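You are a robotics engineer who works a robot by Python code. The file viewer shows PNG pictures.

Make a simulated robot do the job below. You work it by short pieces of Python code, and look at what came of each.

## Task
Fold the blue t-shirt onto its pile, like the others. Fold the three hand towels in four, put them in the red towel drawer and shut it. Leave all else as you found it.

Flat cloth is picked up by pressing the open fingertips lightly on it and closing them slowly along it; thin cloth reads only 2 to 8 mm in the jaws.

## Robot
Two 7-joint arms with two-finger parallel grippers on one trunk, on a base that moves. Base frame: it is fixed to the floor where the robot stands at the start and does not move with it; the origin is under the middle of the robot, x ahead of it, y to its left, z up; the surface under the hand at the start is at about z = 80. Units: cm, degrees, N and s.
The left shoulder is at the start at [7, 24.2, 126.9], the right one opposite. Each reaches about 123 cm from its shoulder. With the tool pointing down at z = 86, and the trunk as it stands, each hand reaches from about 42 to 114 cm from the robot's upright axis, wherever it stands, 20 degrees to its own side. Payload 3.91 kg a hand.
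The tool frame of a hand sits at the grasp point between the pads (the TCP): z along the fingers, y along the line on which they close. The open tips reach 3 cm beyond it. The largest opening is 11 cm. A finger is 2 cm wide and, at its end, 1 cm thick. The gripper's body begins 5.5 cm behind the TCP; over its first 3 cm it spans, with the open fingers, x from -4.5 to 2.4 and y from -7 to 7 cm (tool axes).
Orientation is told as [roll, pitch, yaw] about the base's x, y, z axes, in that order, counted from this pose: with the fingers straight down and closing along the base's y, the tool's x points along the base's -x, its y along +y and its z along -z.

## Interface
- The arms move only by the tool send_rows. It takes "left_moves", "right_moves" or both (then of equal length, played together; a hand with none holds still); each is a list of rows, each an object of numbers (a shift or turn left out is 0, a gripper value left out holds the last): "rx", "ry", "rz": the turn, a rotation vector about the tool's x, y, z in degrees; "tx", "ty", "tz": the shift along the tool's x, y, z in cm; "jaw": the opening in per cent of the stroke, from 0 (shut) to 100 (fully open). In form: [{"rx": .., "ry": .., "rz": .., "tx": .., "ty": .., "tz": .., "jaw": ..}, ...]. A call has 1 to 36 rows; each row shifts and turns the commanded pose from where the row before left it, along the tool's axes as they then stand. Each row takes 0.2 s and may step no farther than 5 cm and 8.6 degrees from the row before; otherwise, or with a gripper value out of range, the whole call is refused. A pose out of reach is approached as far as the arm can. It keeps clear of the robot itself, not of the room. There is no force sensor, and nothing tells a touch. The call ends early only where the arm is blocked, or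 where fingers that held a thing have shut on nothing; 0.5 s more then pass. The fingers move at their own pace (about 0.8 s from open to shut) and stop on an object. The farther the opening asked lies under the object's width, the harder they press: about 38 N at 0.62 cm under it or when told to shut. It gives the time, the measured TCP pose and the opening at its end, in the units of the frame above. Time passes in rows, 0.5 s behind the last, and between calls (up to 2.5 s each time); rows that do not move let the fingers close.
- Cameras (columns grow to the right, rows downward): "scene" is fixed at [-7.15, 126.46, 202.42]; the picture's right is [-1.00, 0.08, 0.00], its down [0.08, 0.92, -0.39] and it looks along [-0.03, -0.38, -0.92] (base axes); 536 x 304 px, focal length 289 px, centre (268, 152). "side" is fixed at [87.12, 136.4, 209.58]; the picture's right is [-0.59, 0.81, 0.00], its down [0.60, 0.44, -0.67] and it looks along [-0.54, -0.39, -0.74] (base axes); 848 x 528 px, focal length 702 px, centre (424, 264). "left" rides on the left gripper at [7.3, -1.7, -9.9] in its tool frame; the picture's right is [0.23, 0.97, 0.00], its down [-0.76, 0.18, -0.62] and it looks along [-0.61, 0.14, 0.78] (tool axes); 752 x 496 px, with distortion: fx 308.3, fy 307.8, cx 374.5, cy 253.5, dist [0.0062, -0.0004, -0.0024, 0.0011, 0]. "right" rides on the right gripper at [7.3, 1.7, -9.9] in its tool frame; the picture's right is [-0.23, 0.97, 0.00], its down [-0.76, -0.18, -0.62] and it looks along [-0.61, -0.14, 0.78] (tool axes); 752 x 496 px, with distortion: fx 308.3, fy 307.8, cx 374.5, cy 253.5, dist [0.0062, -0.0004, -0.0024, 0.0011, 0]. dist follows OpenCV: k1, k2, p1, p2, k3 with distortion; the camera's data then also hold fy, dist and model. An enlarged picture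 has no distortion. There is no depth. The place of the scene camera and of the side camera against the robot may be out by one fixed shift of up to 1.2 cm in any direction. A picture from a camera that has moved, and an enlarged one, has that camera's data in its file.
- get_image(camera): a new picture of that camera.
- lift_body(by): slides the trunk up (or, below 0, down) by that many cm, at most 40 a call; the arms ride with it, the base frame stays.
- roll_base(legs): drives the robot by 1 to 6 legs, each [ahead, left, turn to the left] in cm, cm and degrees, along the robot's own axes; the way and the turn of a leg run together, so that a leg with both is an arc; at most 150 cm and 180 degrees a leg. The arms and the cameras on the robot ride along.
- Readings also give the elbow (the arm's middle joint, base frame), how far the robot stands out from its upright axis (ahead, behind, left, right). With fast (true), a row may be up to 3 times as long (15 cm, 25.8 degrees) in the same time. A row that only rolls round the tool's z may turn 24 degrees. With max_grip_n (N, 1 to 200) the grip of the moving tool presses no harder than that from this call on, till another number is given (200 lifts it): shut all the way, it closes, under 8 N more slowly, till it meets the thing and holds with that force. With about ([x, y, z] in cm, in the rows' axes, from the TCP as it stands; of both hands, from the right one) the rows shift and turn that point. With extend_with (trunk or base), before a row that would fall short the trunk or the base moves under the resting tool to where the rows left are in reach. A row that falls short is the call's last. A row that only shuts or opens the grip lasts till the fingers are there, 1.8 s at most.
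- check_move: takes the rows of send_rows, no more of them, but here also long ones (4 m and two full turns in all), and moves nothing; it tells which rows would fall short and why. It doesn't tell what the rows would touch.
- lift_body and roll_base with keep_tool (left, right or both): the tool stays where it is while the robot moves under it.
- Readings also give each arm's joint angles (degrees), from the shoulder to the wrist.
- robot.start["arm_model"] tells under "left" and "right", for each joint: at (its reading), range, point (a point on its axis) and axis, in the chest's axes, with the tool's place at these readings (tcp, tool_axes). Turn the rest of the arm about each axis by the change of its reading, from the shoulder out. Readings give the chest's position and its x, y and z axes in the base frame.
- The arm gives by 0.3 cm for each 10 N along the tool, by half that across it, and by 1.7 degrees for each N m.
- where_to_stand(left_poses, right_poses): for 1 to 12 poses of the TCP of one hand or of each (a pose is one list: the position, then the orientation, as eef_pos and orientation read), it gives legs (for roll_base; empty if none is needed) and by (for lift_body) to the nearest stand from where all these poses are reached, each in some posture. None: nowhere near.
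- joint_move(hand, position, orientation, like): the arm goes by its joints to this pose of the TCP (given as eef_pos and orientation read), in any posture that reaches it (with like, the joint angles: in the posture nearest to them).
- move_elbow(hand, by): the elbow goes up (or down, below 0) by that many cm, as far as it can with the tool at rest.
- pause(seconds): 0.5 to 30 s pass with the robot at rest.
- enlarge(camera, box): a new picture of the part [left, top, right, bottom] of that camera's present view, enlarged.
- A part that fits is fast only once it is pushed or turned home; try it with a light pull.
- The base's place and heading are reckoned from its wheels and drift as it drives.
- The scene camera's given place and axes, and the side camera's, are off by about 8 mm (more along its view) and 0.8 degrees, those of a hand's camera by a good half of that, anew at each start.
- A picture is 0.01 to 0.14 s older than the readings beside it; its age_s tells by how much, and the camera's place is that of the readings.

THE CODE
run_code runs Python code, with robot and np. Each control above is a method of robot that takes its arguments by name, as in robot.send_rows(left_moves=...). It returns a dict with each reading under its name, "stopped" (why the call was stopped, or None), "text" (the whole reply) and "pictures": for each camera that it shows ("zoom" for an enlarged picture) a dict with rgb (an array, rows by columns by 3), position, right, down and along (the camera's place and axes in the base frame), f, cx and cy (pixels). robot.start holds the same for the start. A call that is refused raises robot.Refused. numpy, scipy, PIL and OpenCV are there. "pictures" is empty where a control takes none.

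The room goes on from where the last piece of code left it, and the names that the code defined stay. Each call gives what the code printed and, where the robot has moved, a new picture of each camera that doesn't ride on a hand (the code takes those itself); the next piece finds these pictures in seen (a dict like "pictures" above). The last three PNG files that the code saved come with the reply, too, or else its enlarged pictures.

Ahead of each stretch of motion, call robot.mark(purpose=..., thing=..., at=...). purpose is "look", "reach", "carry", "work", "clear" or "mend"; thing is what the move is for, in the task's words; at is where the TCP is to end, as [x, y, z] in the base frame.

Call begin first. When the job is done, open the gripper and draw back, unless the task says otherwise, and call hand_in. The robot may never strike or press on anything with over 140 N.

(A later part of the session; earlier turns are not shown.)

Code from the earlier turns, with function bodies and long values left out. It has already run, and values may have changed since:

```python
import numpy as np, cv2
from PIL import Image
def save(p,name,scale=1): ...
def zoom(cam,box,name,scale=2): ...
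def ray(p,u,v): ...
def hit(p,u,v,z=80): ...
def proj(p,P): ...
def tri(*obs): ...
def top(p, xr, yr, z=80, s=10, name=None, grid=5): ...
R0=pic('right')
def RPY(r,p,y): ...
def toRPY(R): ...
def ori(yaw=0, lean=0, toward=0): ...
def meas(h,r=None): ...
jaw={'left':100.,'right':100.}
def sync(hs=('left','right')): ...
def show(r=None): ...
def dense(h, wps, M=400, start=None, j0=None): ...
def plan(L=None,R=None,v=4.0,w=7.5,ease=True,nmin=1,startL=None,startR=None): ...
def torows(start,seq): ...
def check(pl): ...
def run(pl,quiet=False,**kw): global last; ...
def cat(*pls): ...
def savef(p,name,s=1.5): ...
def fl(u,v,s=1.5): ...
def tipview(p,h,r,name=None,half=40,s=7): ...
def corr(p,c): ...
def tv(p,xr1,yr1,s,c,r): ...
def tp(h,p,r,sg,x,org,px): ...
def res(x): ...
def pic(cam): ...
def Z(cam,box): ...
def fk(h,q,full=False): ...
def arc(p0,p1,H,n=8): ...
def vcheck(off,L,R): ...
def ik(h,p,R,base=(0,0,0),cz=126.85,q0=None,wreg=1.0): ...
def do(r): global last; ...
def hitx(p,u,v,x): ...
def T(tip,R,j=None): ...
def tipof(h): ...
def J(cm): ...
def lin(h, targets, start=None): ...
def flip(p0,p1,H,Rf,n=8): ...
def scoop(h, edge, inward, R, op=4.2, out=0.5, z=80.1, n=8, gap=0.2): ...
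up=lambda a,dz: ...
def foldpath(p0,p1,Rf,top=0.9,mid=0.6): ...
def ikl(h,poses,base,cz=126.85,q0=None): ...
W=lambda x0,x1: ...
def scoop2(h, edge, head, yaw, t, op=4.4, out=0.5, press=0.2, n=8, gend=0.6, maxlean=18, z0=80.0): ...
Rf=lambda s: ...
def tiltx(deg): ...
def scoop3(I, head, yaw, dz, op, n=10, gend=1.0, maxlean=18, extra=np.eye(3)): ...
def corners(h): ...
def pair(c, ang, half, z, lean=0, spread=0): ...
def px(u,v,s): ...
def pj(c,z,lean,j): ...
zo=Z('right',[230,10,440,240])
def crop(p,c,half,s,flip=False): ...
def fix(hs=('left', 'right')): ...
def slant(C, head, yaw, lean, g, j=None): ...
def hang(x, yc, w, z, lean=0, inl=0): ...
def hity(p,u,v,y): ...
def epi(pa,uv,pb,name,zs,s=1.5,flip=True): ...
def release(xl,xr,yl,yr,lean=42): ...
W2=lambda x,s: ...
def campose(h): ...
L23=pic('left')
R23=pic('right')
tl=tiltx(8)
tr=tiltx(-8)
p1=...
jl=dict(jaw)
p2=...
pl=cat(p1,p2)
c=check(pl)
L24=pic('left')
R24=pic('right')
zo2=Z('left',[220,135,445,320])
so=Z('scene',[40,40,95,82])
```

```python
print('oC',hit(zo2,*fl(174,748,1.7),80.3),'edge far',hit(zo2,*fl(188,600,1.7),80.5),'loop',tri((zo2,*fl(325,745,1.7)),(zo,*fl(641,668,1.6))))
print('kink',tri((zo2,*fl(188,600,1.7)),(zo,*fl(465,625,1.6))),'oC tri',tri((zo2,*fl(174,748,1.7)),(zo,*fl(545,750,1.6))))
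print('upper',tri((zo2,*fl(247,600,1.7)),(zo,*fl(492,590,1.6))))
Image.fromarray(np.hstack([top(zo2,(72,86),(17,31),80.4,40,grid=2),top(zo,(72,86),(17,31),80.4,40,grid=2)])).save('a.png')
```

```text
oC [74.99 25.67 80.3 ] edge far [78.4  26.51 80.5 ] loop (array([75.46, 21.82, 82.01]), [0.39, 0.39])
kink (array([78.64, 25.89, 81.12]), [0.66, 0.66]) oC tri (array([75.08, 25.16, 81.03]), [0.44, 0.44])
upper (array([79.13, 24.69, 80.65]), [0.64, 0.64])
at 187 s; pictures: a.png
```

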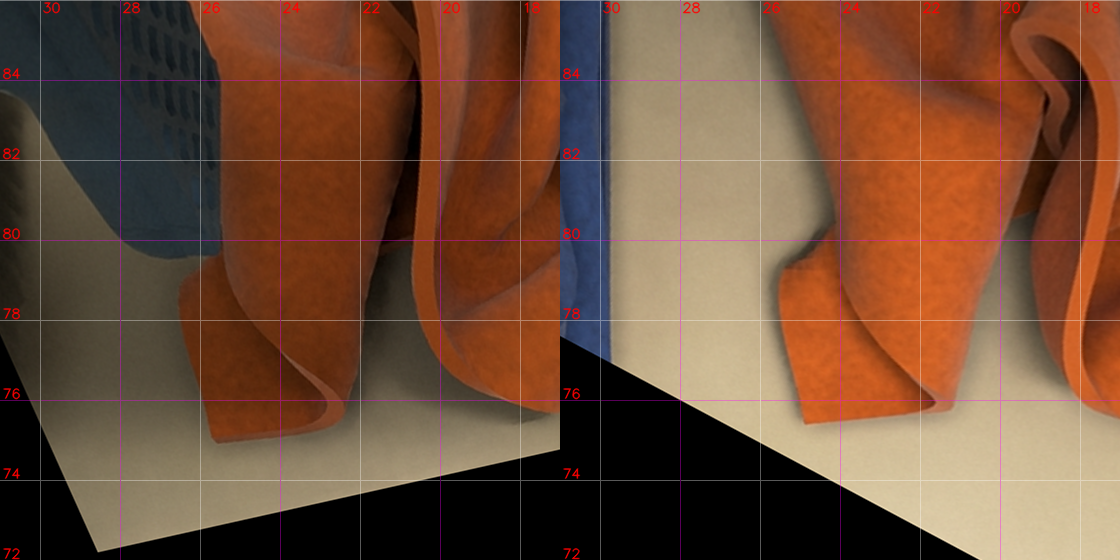

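```python
fix()
aL,sL=scoop3((77.8,25.55,80.05),0,-90,0.2,3.3,gend=0.6,maxlean=14,n=8)
robot.mark(purpose='reach',thing='orange hand towel',at=list(aL[0]))
run(plan(L=[T((75,24,91),ori(-60),J(3.5)),up(aL,5.5),up(aL,2.8)],v=3,w=8),quiet=True)
fix(['left'])
z=Z('left',[230,60,530,300]); savef(z,'l.png',1.1); top(z,(72,86),(17,31),80.4,40,'a.png',grid=2); show()
```

```text
left [75.91, 25.51, 85.69] [3.0, -0.3, -89.8] open 3.24 err [0. 0. 0.] q [66.5, 50.4, -93.0, 100.4, 67.9, -70.0, -34.8] elbow [43.5, 61.8, 121.7]
right [61.87, -23.92, 104.09] [0.1, -0.1, 5.0] open 4.08 err [-0.02  0.04  0.02] q [76.7, 56.5, -90.8, 125.8, 76.5, -84.4, 64.2] elbow [39.7, -69.0, 129.2]
t 190.2 base [1.28, -1.34, -0.5] chest [2.76, -1.23, 136.72] stopped: None
at 190 s; pictures: scene, side, l.png, a.png
```

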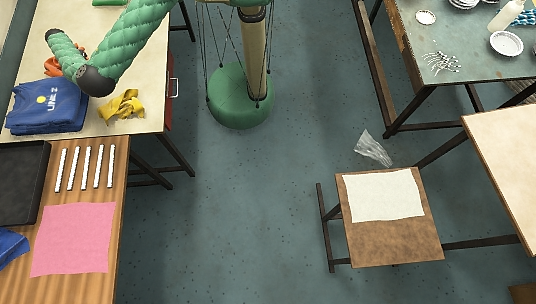

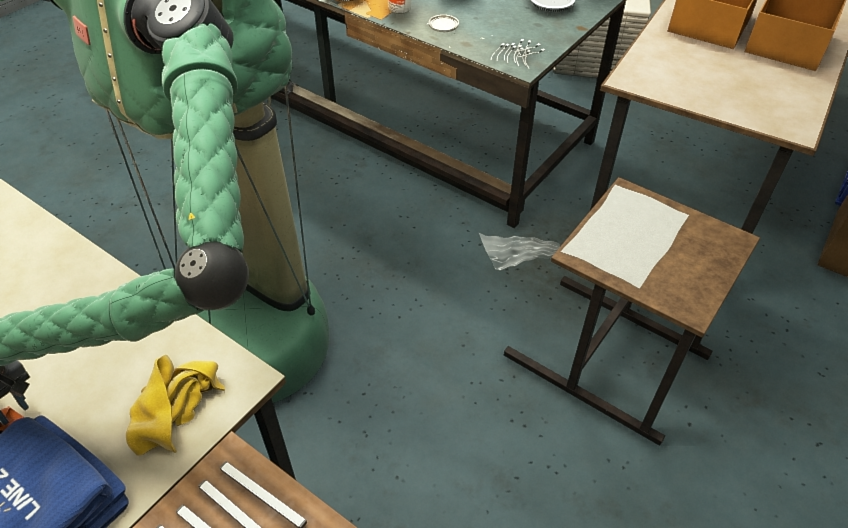

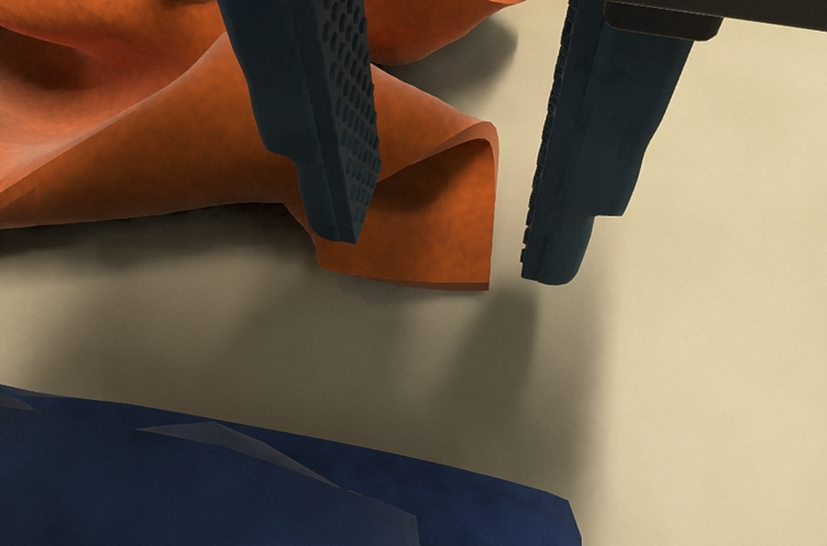

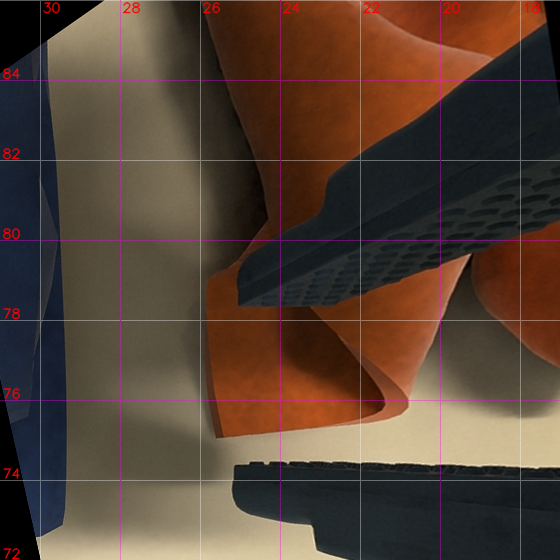

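```python
aL,sL=scoop3((77.9,25.2,80.02),0,-90,0.2,3.3,gend=0.6,maxlean=14,n=8)
robot.mark(purpose='reach',thing='orange hand towel',at=list(sL[-1][0]))
run({'left':[up(aL,1.4),up(aL,0.5),aL]+sL})
savef(Z('left',[230,60,530,300]),'l.png',1.0)
```

```text
left [76.92, 25.12, 83.39] [13.0, -0.6, -89.9] open 0.36 err [-0.02 -0.08  0.51] q [63.6, 50.6, -92.8, 101.2, 56.1, -63.4, -29.7] elbow [42.6, 61.9, 120.1]
right [61.85, -23.95, 104.08] [0.1, -0.1, 5.0] open 4.08 err [-0.04  0.01  0.01] q [76.7, 56.4, -90.9, 125.6, 76.5, -84.3, 64.1] elbow [39.7, -69.0, 129.2]
t 193.1 base [1.28, -1.34, -0.5] chest [2.59, -1.26, 136.73] stopped: None
at 193 s; pictures: scene, side, l.png
```

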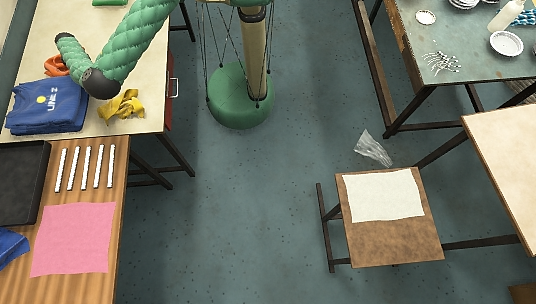

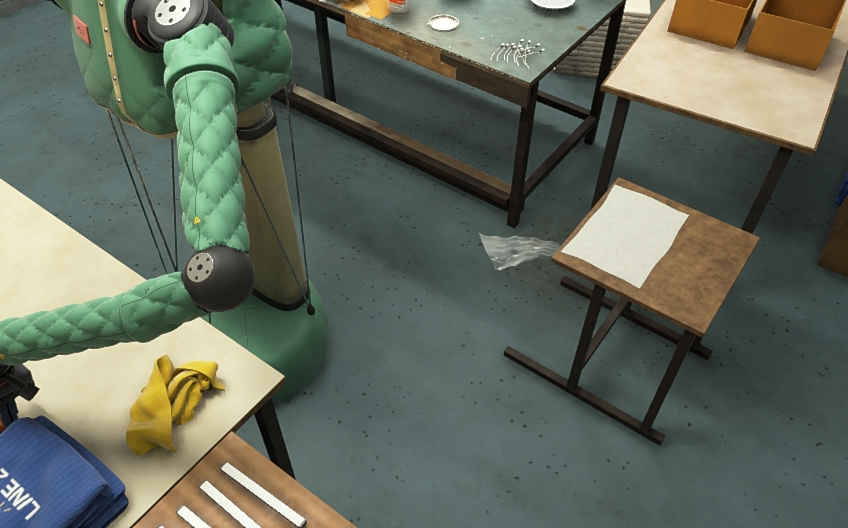

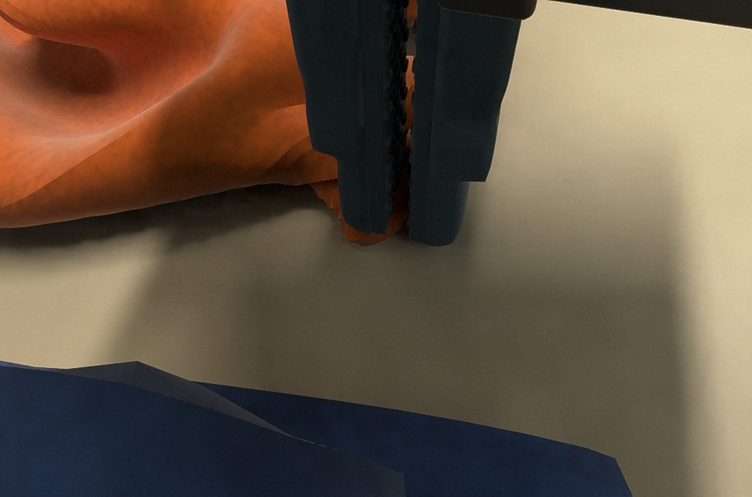

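```python
robot.mark(purpose='carry',thing='orange hand towel',at=[66,16,135])
pl=plan(L=[T((77,22,90),ori(-90,8,0)),T((74,17,112),ori(-90,5,0)),T((66,16,132),ori(-90,5,0))],
        R=[T((63,-23,101),ori(25,12,90)),T((65,-19,101),ori(60,38,90)),T((66,-14,102),ori(90,62,90),J(4))],v=4,w=8)
c=check(pl)
if 'every row' in c['text']: run(pl)
robot.pause(seconds=1.0)
L25=pic('left');R25=pic('right'); savef(R25,'r.png',1.4)
s25=Z('scene',[0,0,140,90]); save(s25,'a.png',2); d25=Z('side',[0,150,200,420]); save(d25,'b.png',1.3)
```

```text
16 rows; every row is in reach
left [65.95, 16.16, 135.13] [4.9, -0.3, -90.0] open 0.36 err [0.21 0.16 0.14] q [95.9, 50.3, -75.4, 121.6, 98.3, -102.3, -17.0] elbow [46.4, 61.8, 141.6]
right [66.01, -16.66, 103.46] [-0.9, -62.0, 90.6] open 4.08 err [ 0.01 -0.01  0.05] q [52.3, 59.8, -71.7, 115.4, 119.9, -41.2, -64.8] elbow [32.3, -70.8, 119.3]
t 196.9 base [1.28, -1.34, -0.5] chest [2.72, -1.29, 136.78] stopped: None
at 202 s; pictures: scene, side, r.png, a.png, b.png
```

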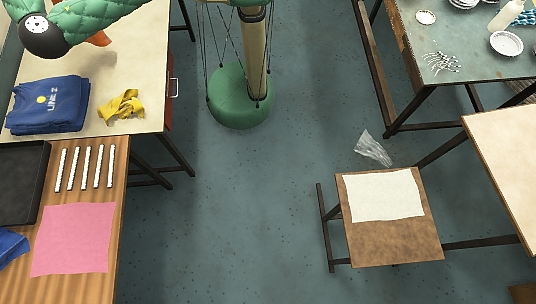

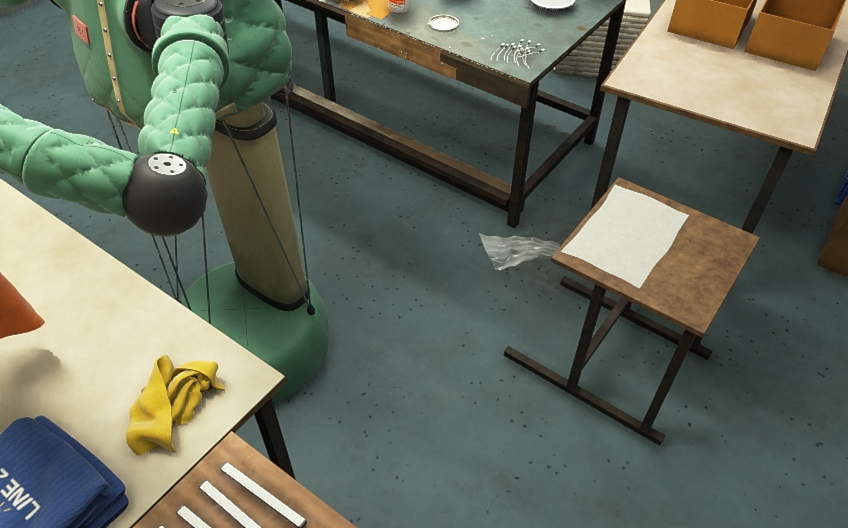

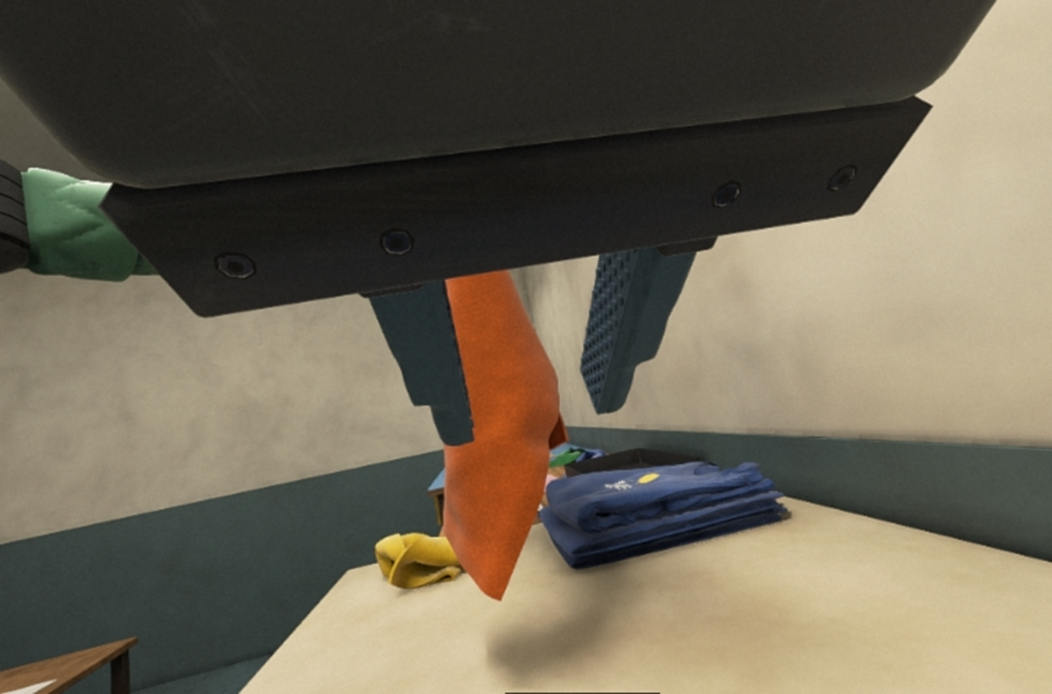

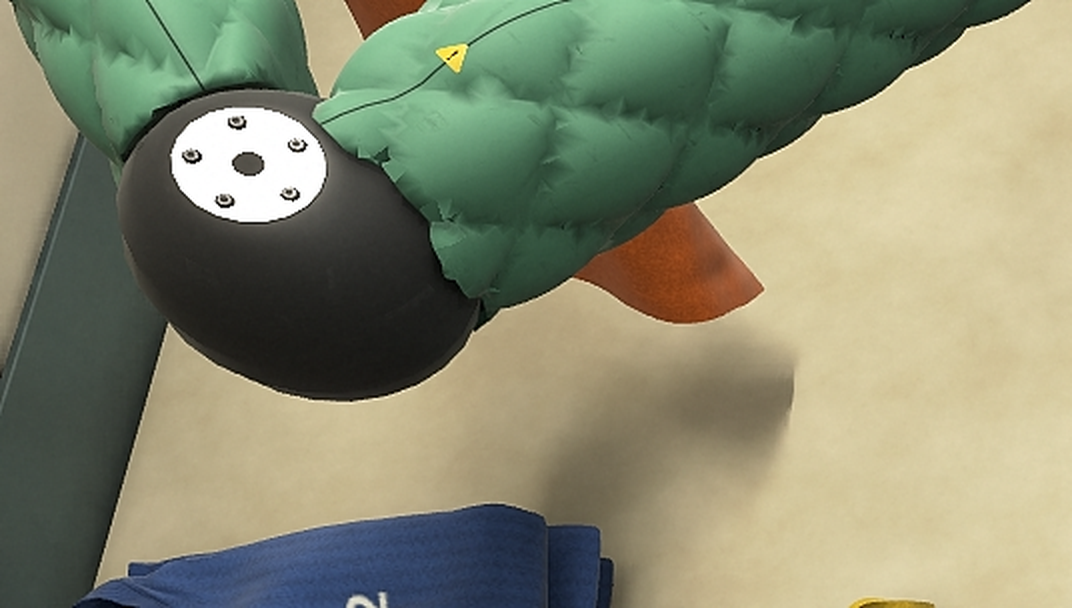

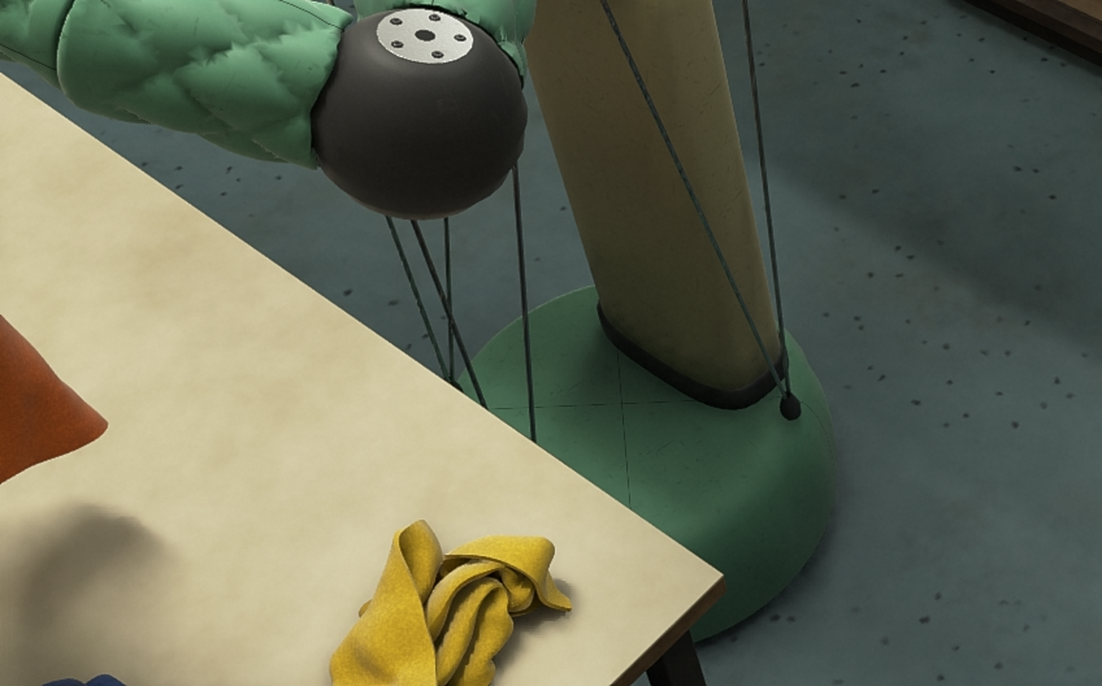

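```python
zr=Z('right',[290,50,490,310]); savef(zr,'r.png',1.5)
zl=Z('left',[250,0,480,230]); savef(zl,'l.png',1.5)
print('lowest',tri((R25,*fl(499,600,1.4)),(s25,*px(764,290,2))))
```

```text
lowest (array([62.55, 12.37, 86.34]), [0.95, 0.95])
at 206 s; pictures: r.png, l.png
```

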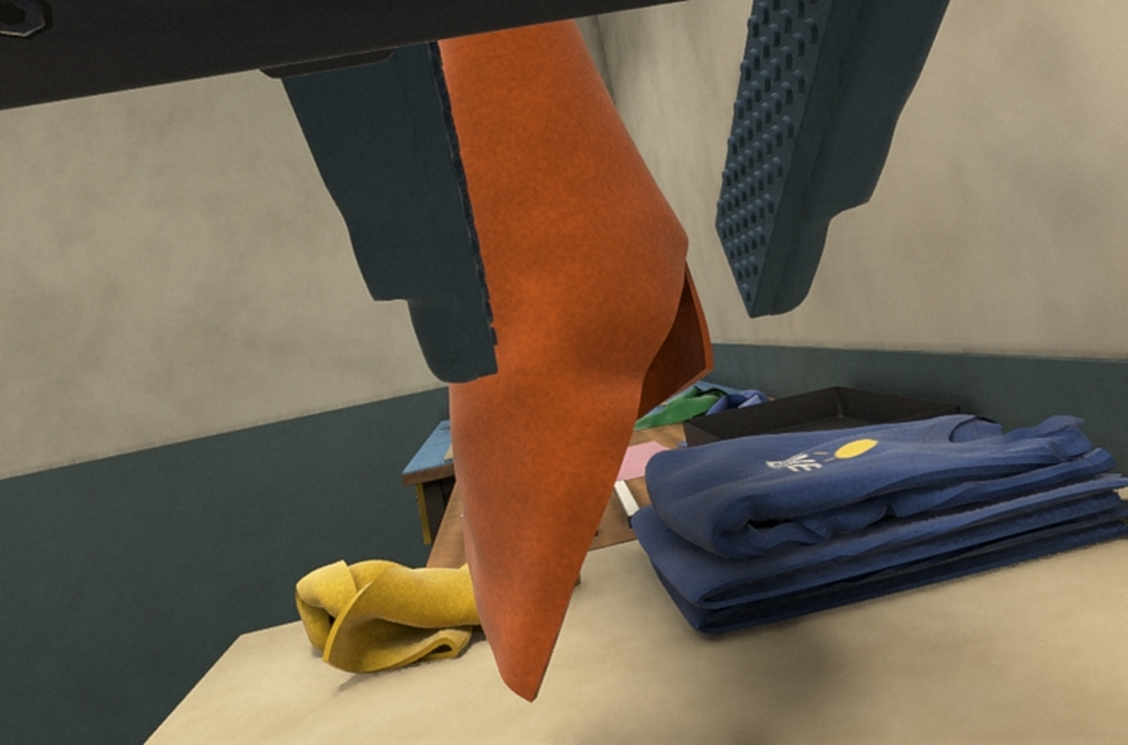

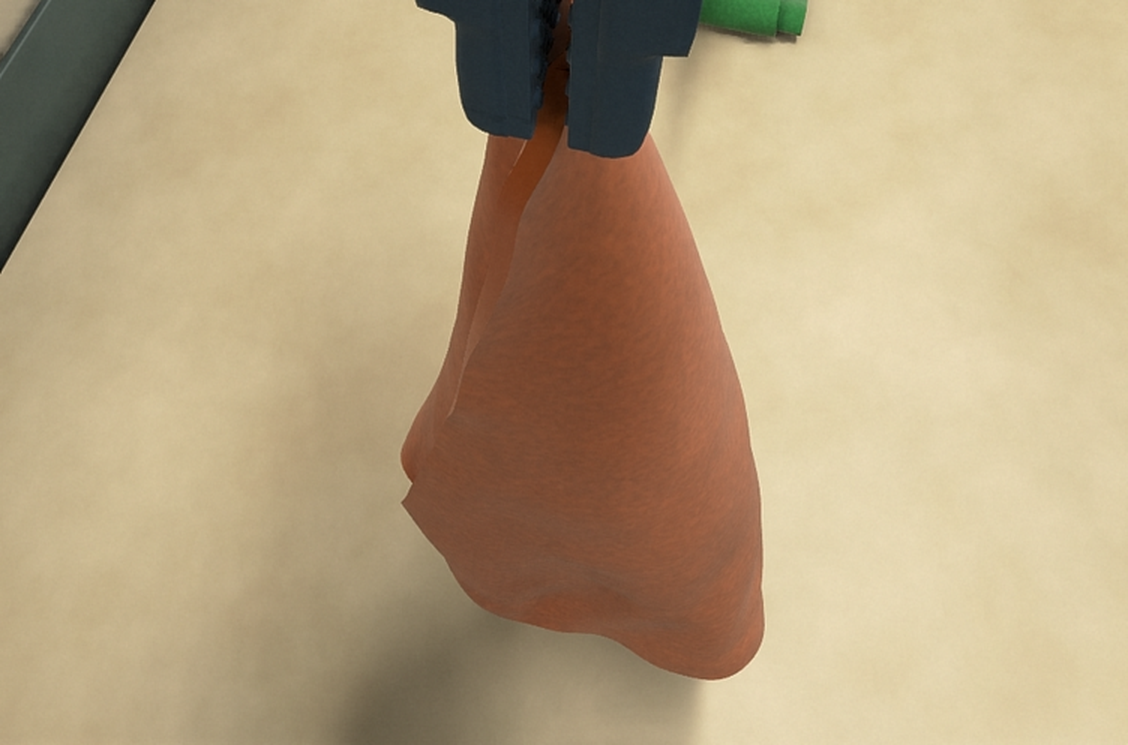

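```python
print('D',tri((zr,*fl(710,372)),(zl,*fl(402,500))))
print('B?',tri((zr,*fl(686,245)),(zl,*fl(402,462))))
epi(zr,fl(686,245),zl,'l.png',[102,103,104,104.5,105,105.5,106,107])
print(tipof('left'),zr['position'])
savef(Z('left',[370,40,430,120]),'a.png',1.2); savef(Z('right',[320,150,380,230]),'b.png',1.2)
```

```text
D (array([74.68, 17.02, 98.18]), [0.63, 0.63])
B? (array([ 74.1 ,  16.59, 104.59]), [0.02, 0.02])
[ 66.21  16.14 132.14] [ 64.1  -28.83 101.73]
at 206 s; pictures: l.png, a.png, b.png
```

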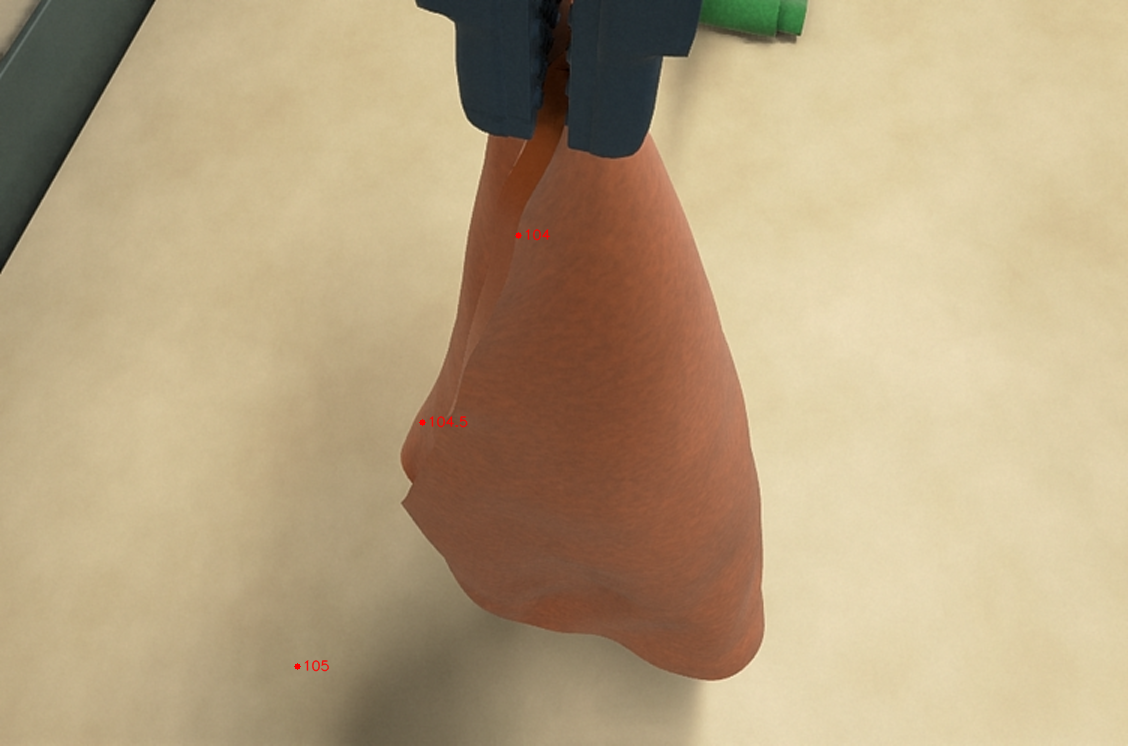

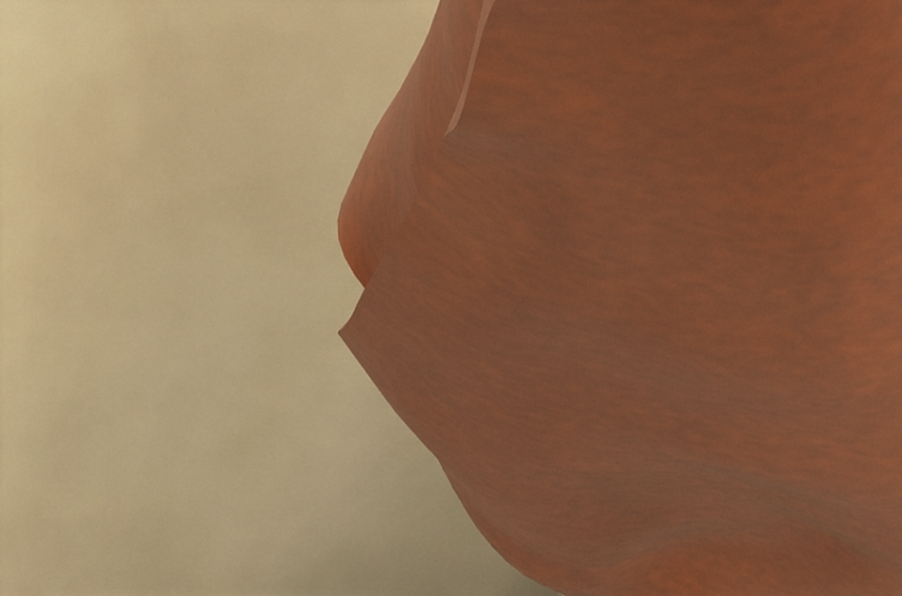

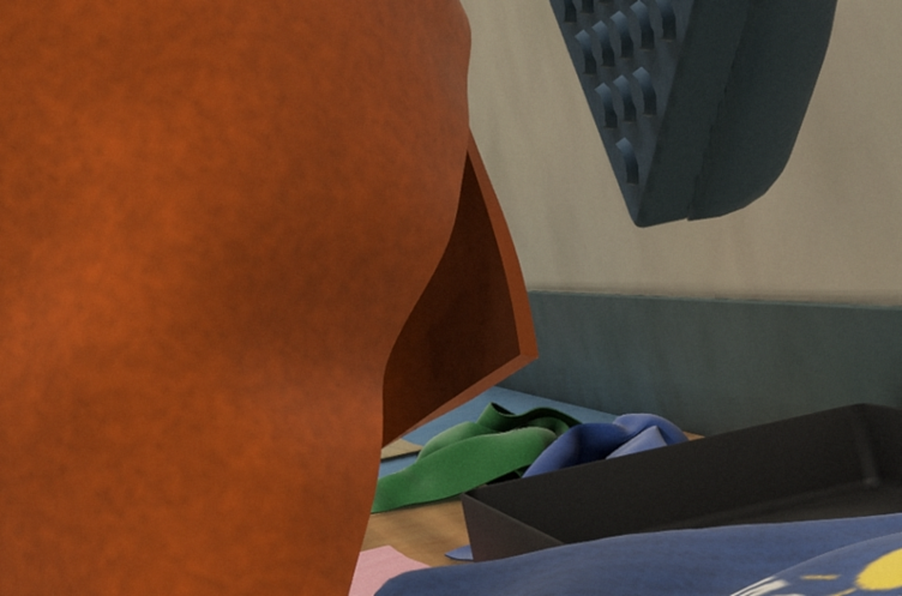

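```python
for q in [(402,500),(445,560),(470,600),(560,632)]: print(hit(zl,*fl(*q),98.2),hit(zl,*fl(*q),96))
fix(['right'])
def aim(P,head,lean,back,j,yaw=None):
    R=ori(head if yaw is None else yaw,lean,head); return T(np.array(P,float)-R[:,2]*back,R,j)
D=np.array([74.7,17.0,99.4])
pre=aim(D,130,65,8,J(3.6))
robot.mark(purpose='reach',thing='orange hand towel',at=list(pre[0]))
pl=plan(R=[T((76,-2,103),ori(110,64,110)),pre],v=4,w=7)
c=check(pl)
if 'every row' in c['text']: run(pl)
R26=pic('right'); zr2=Z('right',[240,50,540,310]); savef(zr2,'r.png',1.5)
zl2=Z('left',[330,20,470,140]); savef(zl2,'l.png',1.2)
```

```text
[75.31 16.88 98.2 ] [75.87 16.58 96.  ]
[72.96 18.54 98.2 ] [73.41 18.31 96.  ]
[71.63 19.6  98.2 ] [72.01 19.43 96.  ]
[68.   19.84 98.2 ] [68.21 19.68 96.  ]
9 rows; every row is in reach
left [65.93, 16.37, 135.08] [5.0, -0.4, -90.0] open 0.36 err [0.19 0.37 0.09] q [96.0, 50.2, -75.3, 121.9, 98.4, -102.4, -16.6] elbow [46.4, 61.7, 141.7]
right [81.17, 9.45, 104.02] [-0.8, -64.8, 130.8] open 3.78 err [ 0.06  0.09 -0.03] q [65.0, 18.2, -74.4, 71.5, 129.6, -80.7, -87.6] elbow [56.0, -39.7, 115.5]
t 208.8 base [1.28, -1.34, -0.5] chest [2.99, -0.95, 136.76] stopped: None
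at 211 s; pictures: scene, side, r.png, l.png
```

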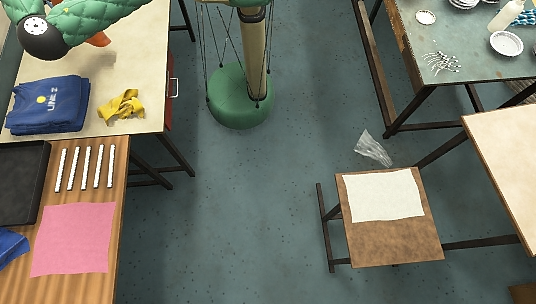

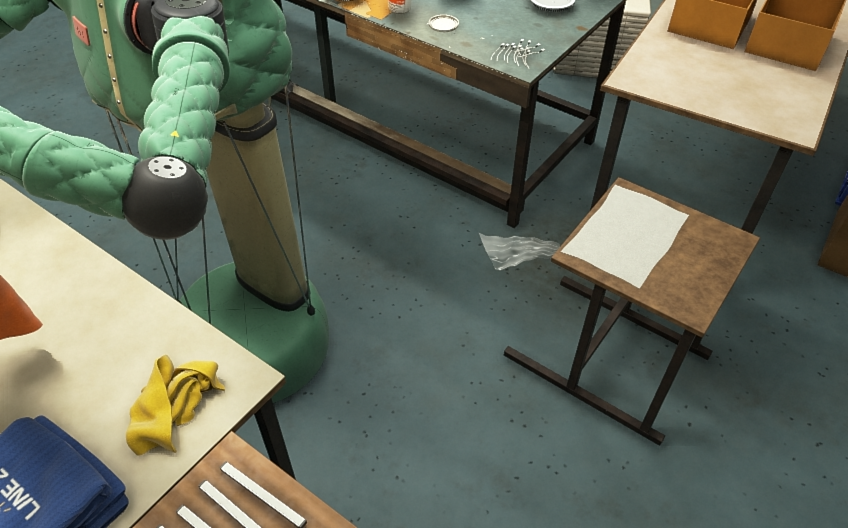

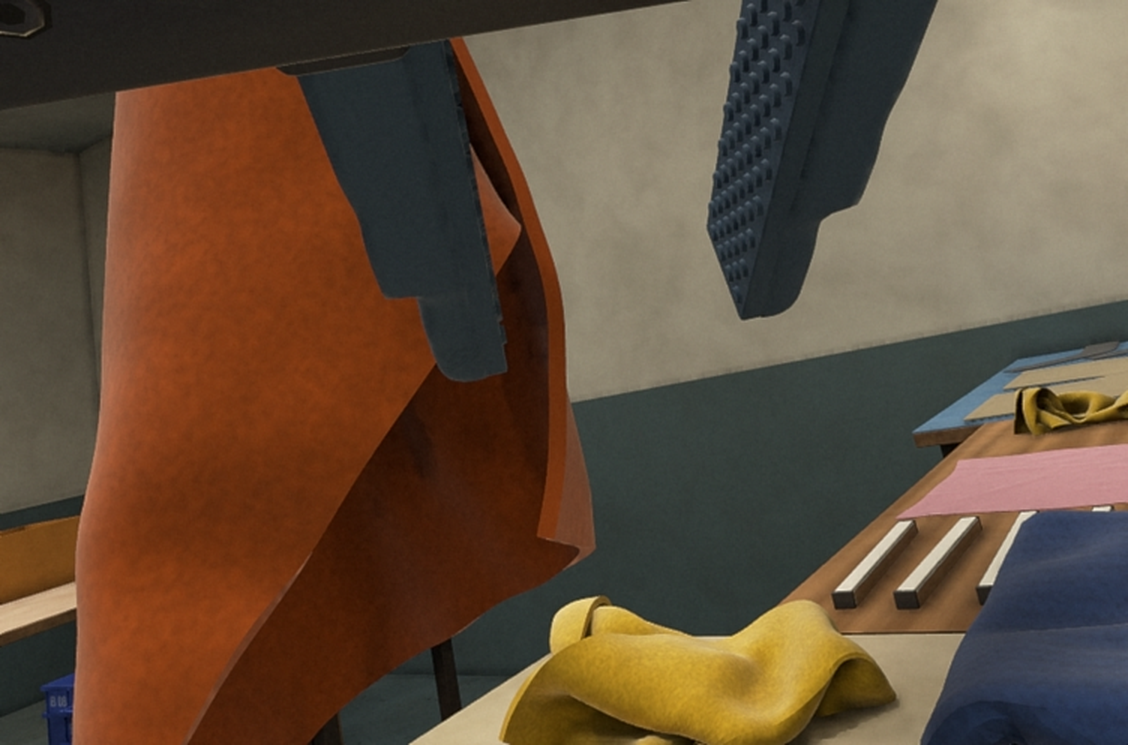

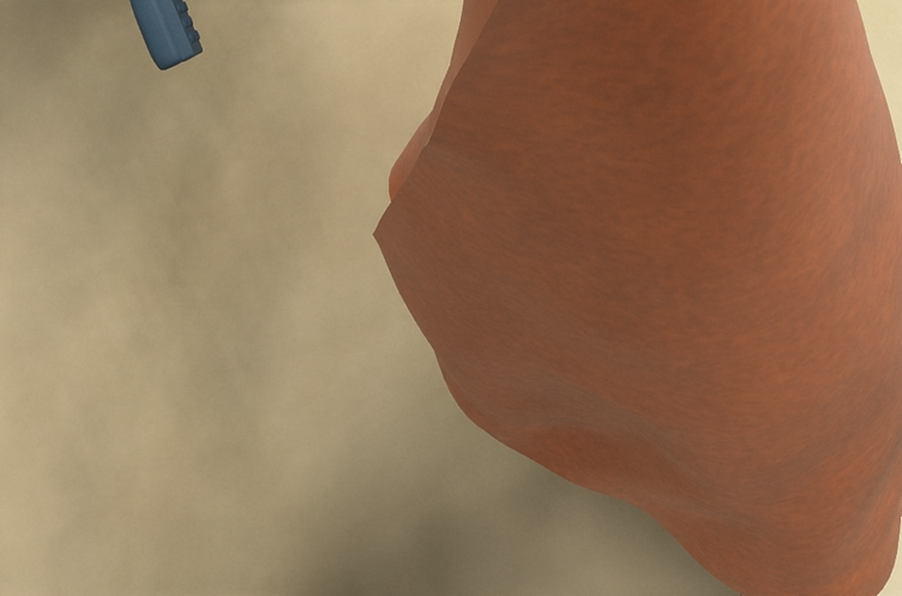

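```python
print('D',tri((zr2,*fl(545,538)),(zl2,*fl(374,235,1.2))))
def orange(p):
    a=np.asarray(p['rgb']).astype(float); return (a[...,0]>1.45*a[...,1])&(a[...,0]>1.9*a[...,2])&(a[...,0]>40)
ims=[]
for k in range(6):
    q=Z('left',[370,40,430,120]); im=np.asarray(q['rgb']).astype(float); m=(im[...,0]>1.3*im[...,1])
    m=cv2.morphologyEx(m.astype(np.uint8),cv2.MORPH_OPEN,np.ones((3,3))); vs,us=np.nonzero(m); i=np.argmax(us)
    print(hit(q,us[i],vs[i],98.2))
zr2=Z('right',[240,50,540,310]); savef(zr2,'r.png',1.0)
```

```text
D (array([75.41, 14.68, 98.56]), [0.74, 0.74])
[76.12 14.96 98.2 ]
[76.12 14.96 98.2 ]
[76.12 14.96 98.2 ]
[76.12 14.96 98.2 ]
[76.12 14.96 98.2 ]
[76.12 14.96 98.2 ]
at 211 s; pictures: r.png
```

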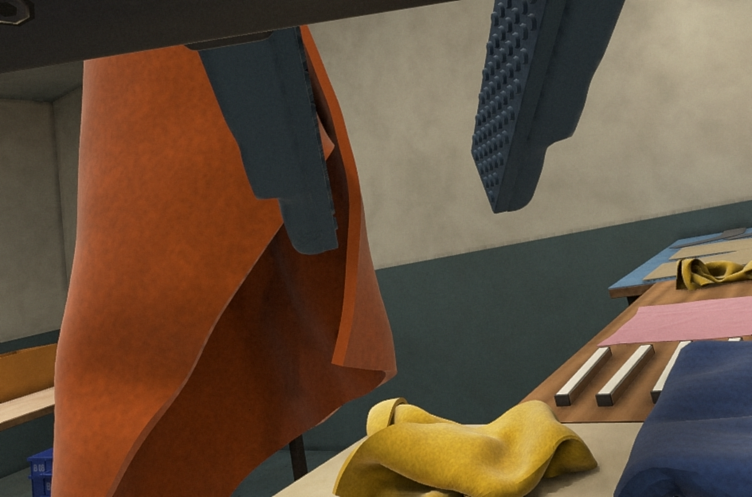

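```python
q=Z('left',[370,40,430,120]); im=np.asarray(q['rgb']).astype(float); m=cv2.morphologyEx((im[...,0]>1.3*im[...,1]).astype(np.uint8),cv2.MORPH_OPEN,np.ones((3,3))); vs,us=np.nonzero(m); i=np.argmax(us)
zr3=Z('right',[360,70,470,200]); savef(zr3,'r.png',1.3); savef(q,'l.png',1.0)
X,e=tri((zr2,*fl(339,365,1.0)),(q,us[i],vs[i])); print(X,e)
o,d=ray(zr2,*fl(339,365,1.0)); print('on right ray',o+d*((X-o)@d))
```

```text
[75.2  14.31 98.58] [1.09, 1.09]
on right ray [74.4  13.57 98.5 ]
at 211 s; pictures: r.png, l.png
```

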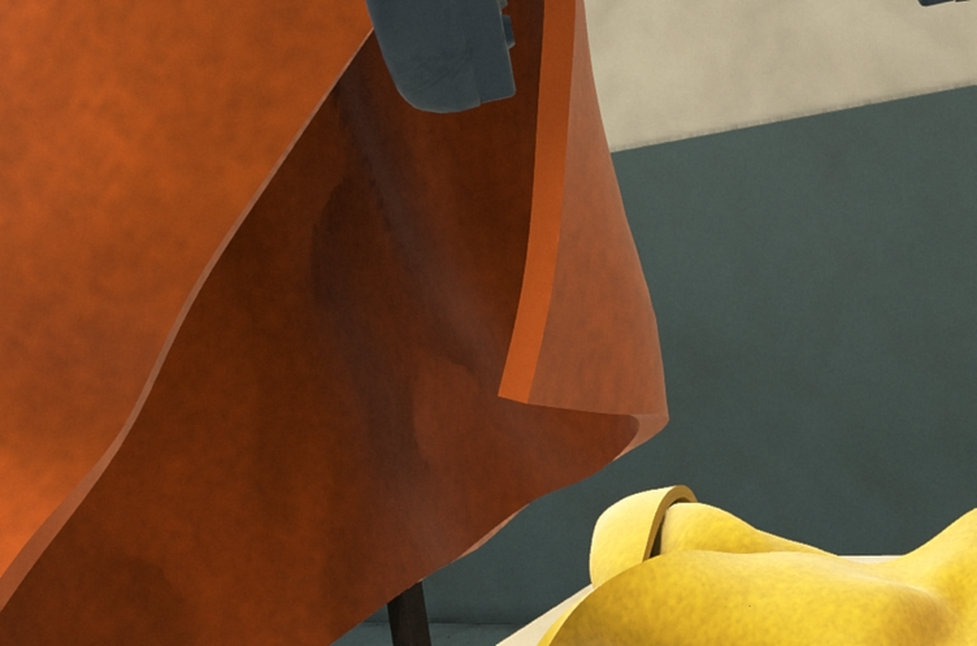

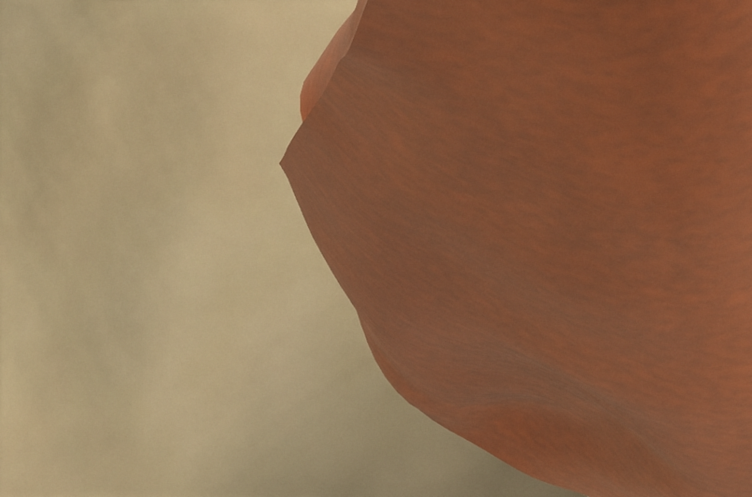

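```python
def Dtrack():
    q=Z('left',[370,40,430,120]); im=np.asarray(q['rgb']).astype(float); m=cv2.morphologyEx((im[...,0]>1.3*im[...,1]).astype(np.uint8),cv2.MORPH_OPEN,np.ones((3,3))); vs,us=np.nonzero(m); i=np.argmax(us); return q,us[i],vs[i]
for k in range(5):
    last=robot.pause(seconds=0.7); q,u,v=Dtrack(); print(last['time'],hit(q,u,v,98.5),q['age_s'])
zr3=Z('right',[360,70,470,200]); savef(zr3,'r.png',1.3)
zl3=Z('left',[380,80,500,170]); im=np.asarray(zl3['rgb']).astype(np.uint8).copy()
p,R=meas('right'); o=last['right_opening']
for sx in (-1,1):
    for sy in (-1,1):
        uv=proj(zl3,p+R@np.array([sx,sy*o/2,3])); cv2.circle(im,(int(uv[0]),int(uv[1])),3,(255,0,0),-1)
Image.fromarray(im[::-1,::-1].copy()).save('l.png')
```

```text
211.9 [75.44 16.44 98.5 ] 0.026
213.3 [75.64 15.75 98.5 ] 0.042
214.7 [75.71 15.74 98.5 ] 0.051
216.2 [75.76 15.79 98.5 ] 0.024
217.3 [75.74 15.45 98.5 ] 0.027
at 217 s; pictures: scene, side, r.png, l.png
```

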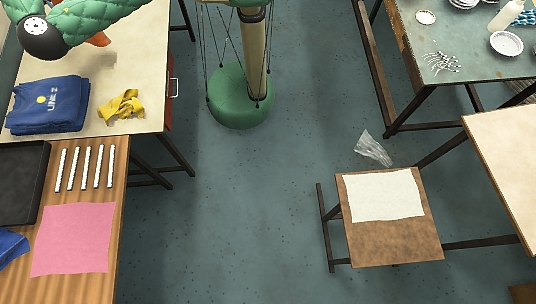

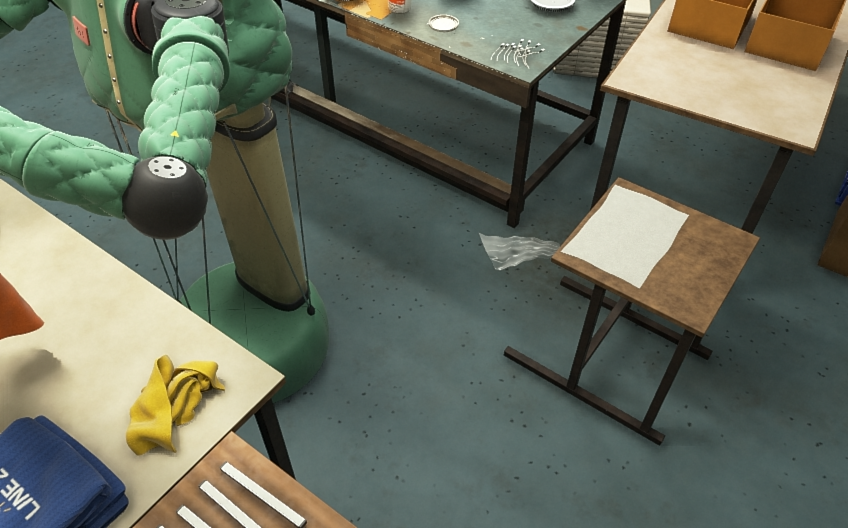

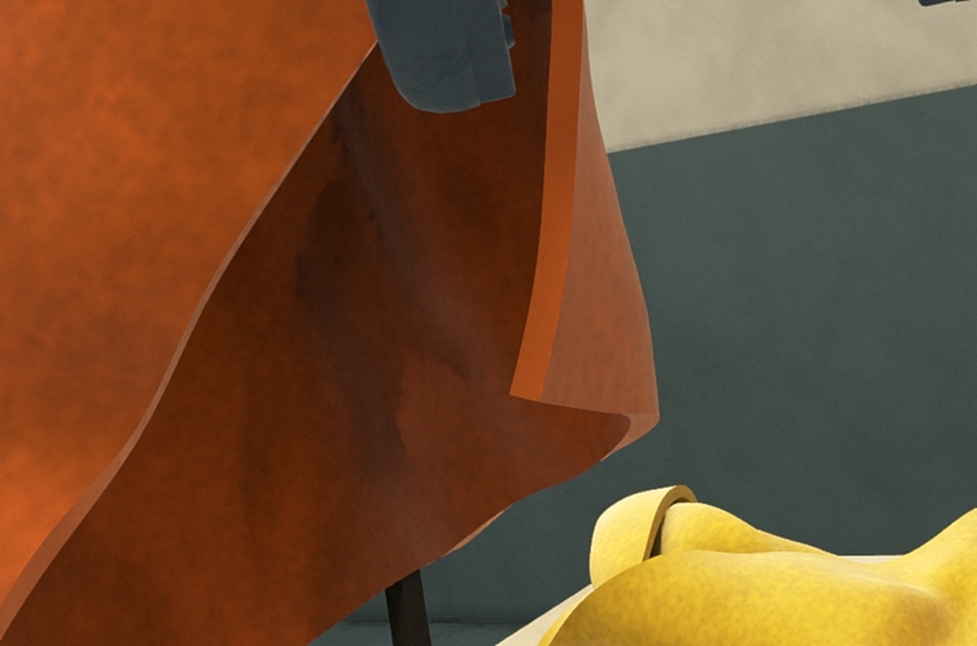

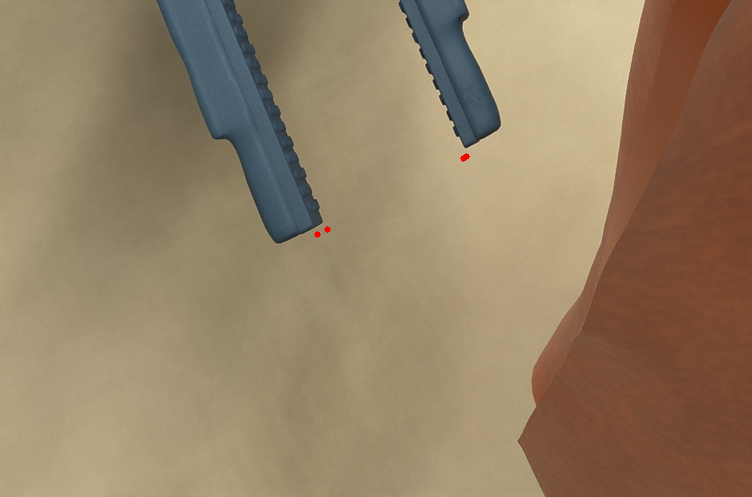

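```python
cA=(zr3,*fl(526,397,1.3))
fix(['right'])
pre=aim((75.2,13.2,99.8),106,65,5.5,J(4.2))
robot.mark(purpose='reach',thing='orange hand towel',at=list(pre[0]))
run(plan(R=[pre],v=2,w=6))
zr4=Z('right',[300,70,480,230]); savef(zr4,'r.png',1.3)
```

```text
left [65.89, 16.36, 135.11] [5.0, -0.4, -90.0] open 0.36 err [0.15 0.36 0.12] q [95.9, 50.3, -75.3, 121.8, 98.3, -102.3, -16.8] elbow [46.3, 61.8, 141.7]
right [77.28, 5.78, 103.42] [-0.4, -64.7, 106.5] open 4.08 err [-0.04 -0.01  0.03] q [60.3, 30.5, -74.2, 91.2, 122.6, -54.2, -70.4] elbow [50.5, -50.5, 113.8]
t 218.8 base [1.29, -1.34, -0.5] chest [2.85, -1.11, 136.82] stopped: None
at 219 s; pictures: scene, side, r.png
```

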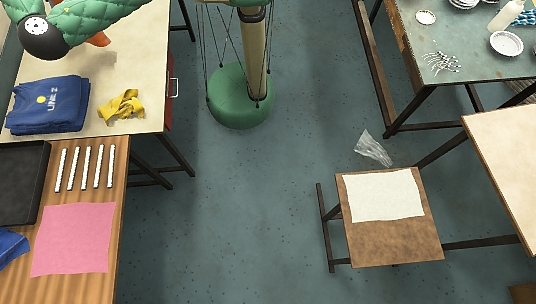

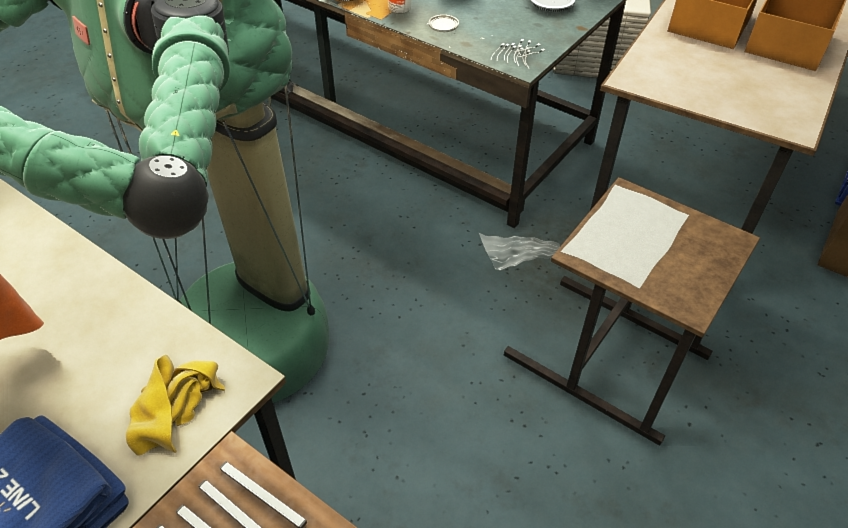

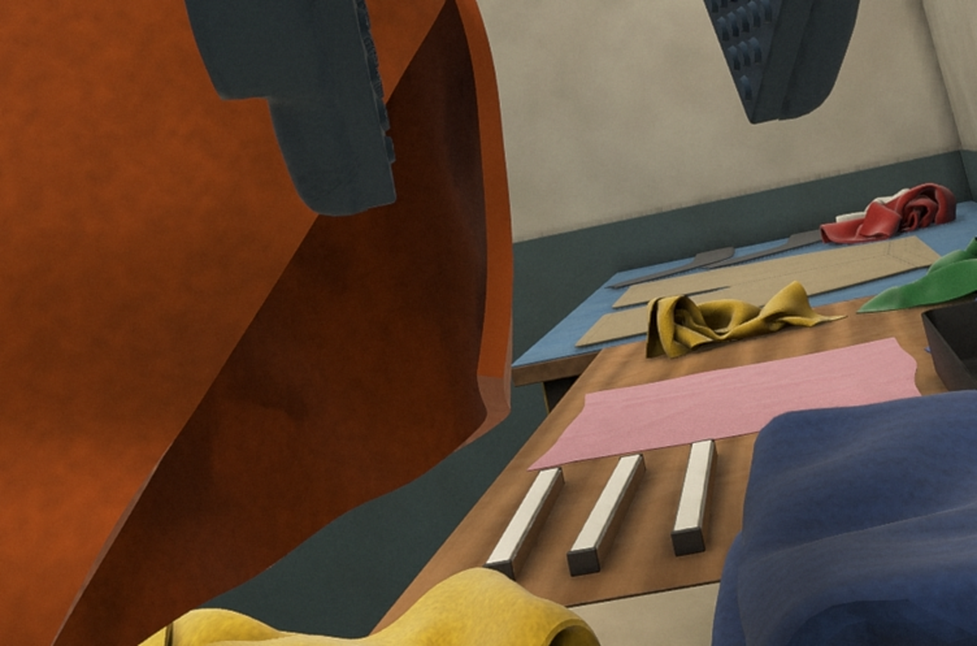

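```python
print('D',tri(cA,(zr4,*fl(491,378,1.3))),'kink',tri((zr3,*fl(652,420,1.3)),(zr4,*fl(503,418,1.3))))
zl3=Z('left',[360,60,480,150]); savef(zl3,'l.png',1.2)
q,u,v=Dtrack(); print(hit(q,u,v,98.5))
```

```text
D (array([73.54, 14.66, 98.3 ]), [0.03, 0.03]) kink (array([72.72, 18.17, 97.08]), [0.02, 0.02])
[75.8  15.34 98.5 ]
at 219 s; pictures: l.png
```

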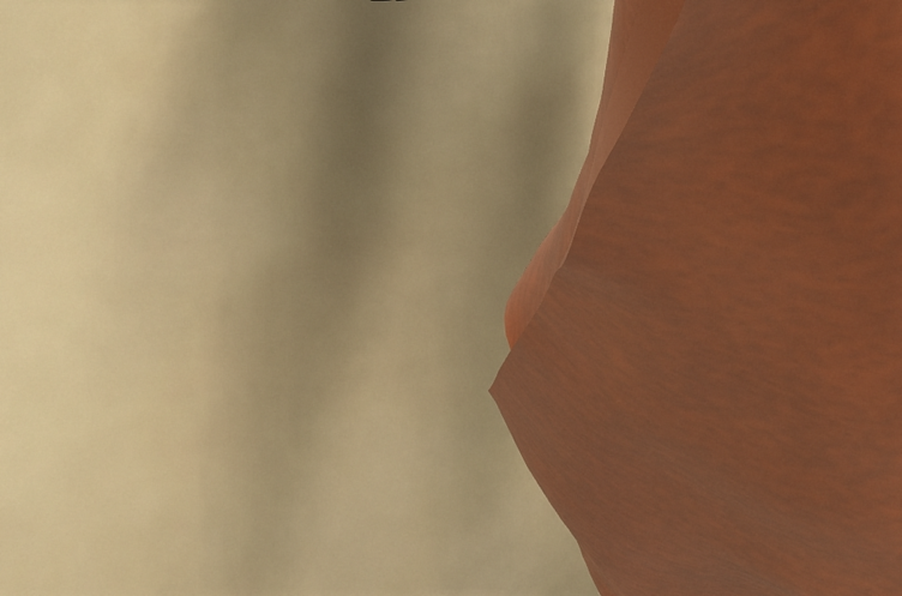

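```python
fix(['right'])
g=aim((73.75,14.7,99.75),104,65,-2.3,J(3.6))
robot.mark(purpose='reach',thing='orange hand towel',at=list(g[0]))
pl=plan(R=[aim((73.75,14.7,99.75),104,65,2.0,J(3.6)),g],v=2)
run(cat(pl,{'right':lin('right',[((g[0],g[1],0),5),((None,None,0),1)],start=g)}))
savef(Z('right',[270,70,480,280]),'r.png',1.3)
```

```text
left [65.92, 16.38, 135.08] [5.0, -0.4, -90.0] open 0.36 err [0.18 0.38 0.09] q [95.9, 50.2, -75.3, 121.8, 98.3, -102.3, -16.7] elbow [46.4, 61.7, 141.7]
right [73.99, 14.15, 99.98] [-0.4, -64.9, 104.5] open 0.27 err [ 0.09  0.07 -0.07] q [59.1, 25.1, -78.0, 91.8, 117.3, -45.9, -65.7] elbow [51.7, -45.8, 111.6]
t 227.5 base [1.28, -1.34, -0.5] chest [2.9, -0.98, 136.81] stopped: None
at 228 s; pictures: scene, side, r.png
```

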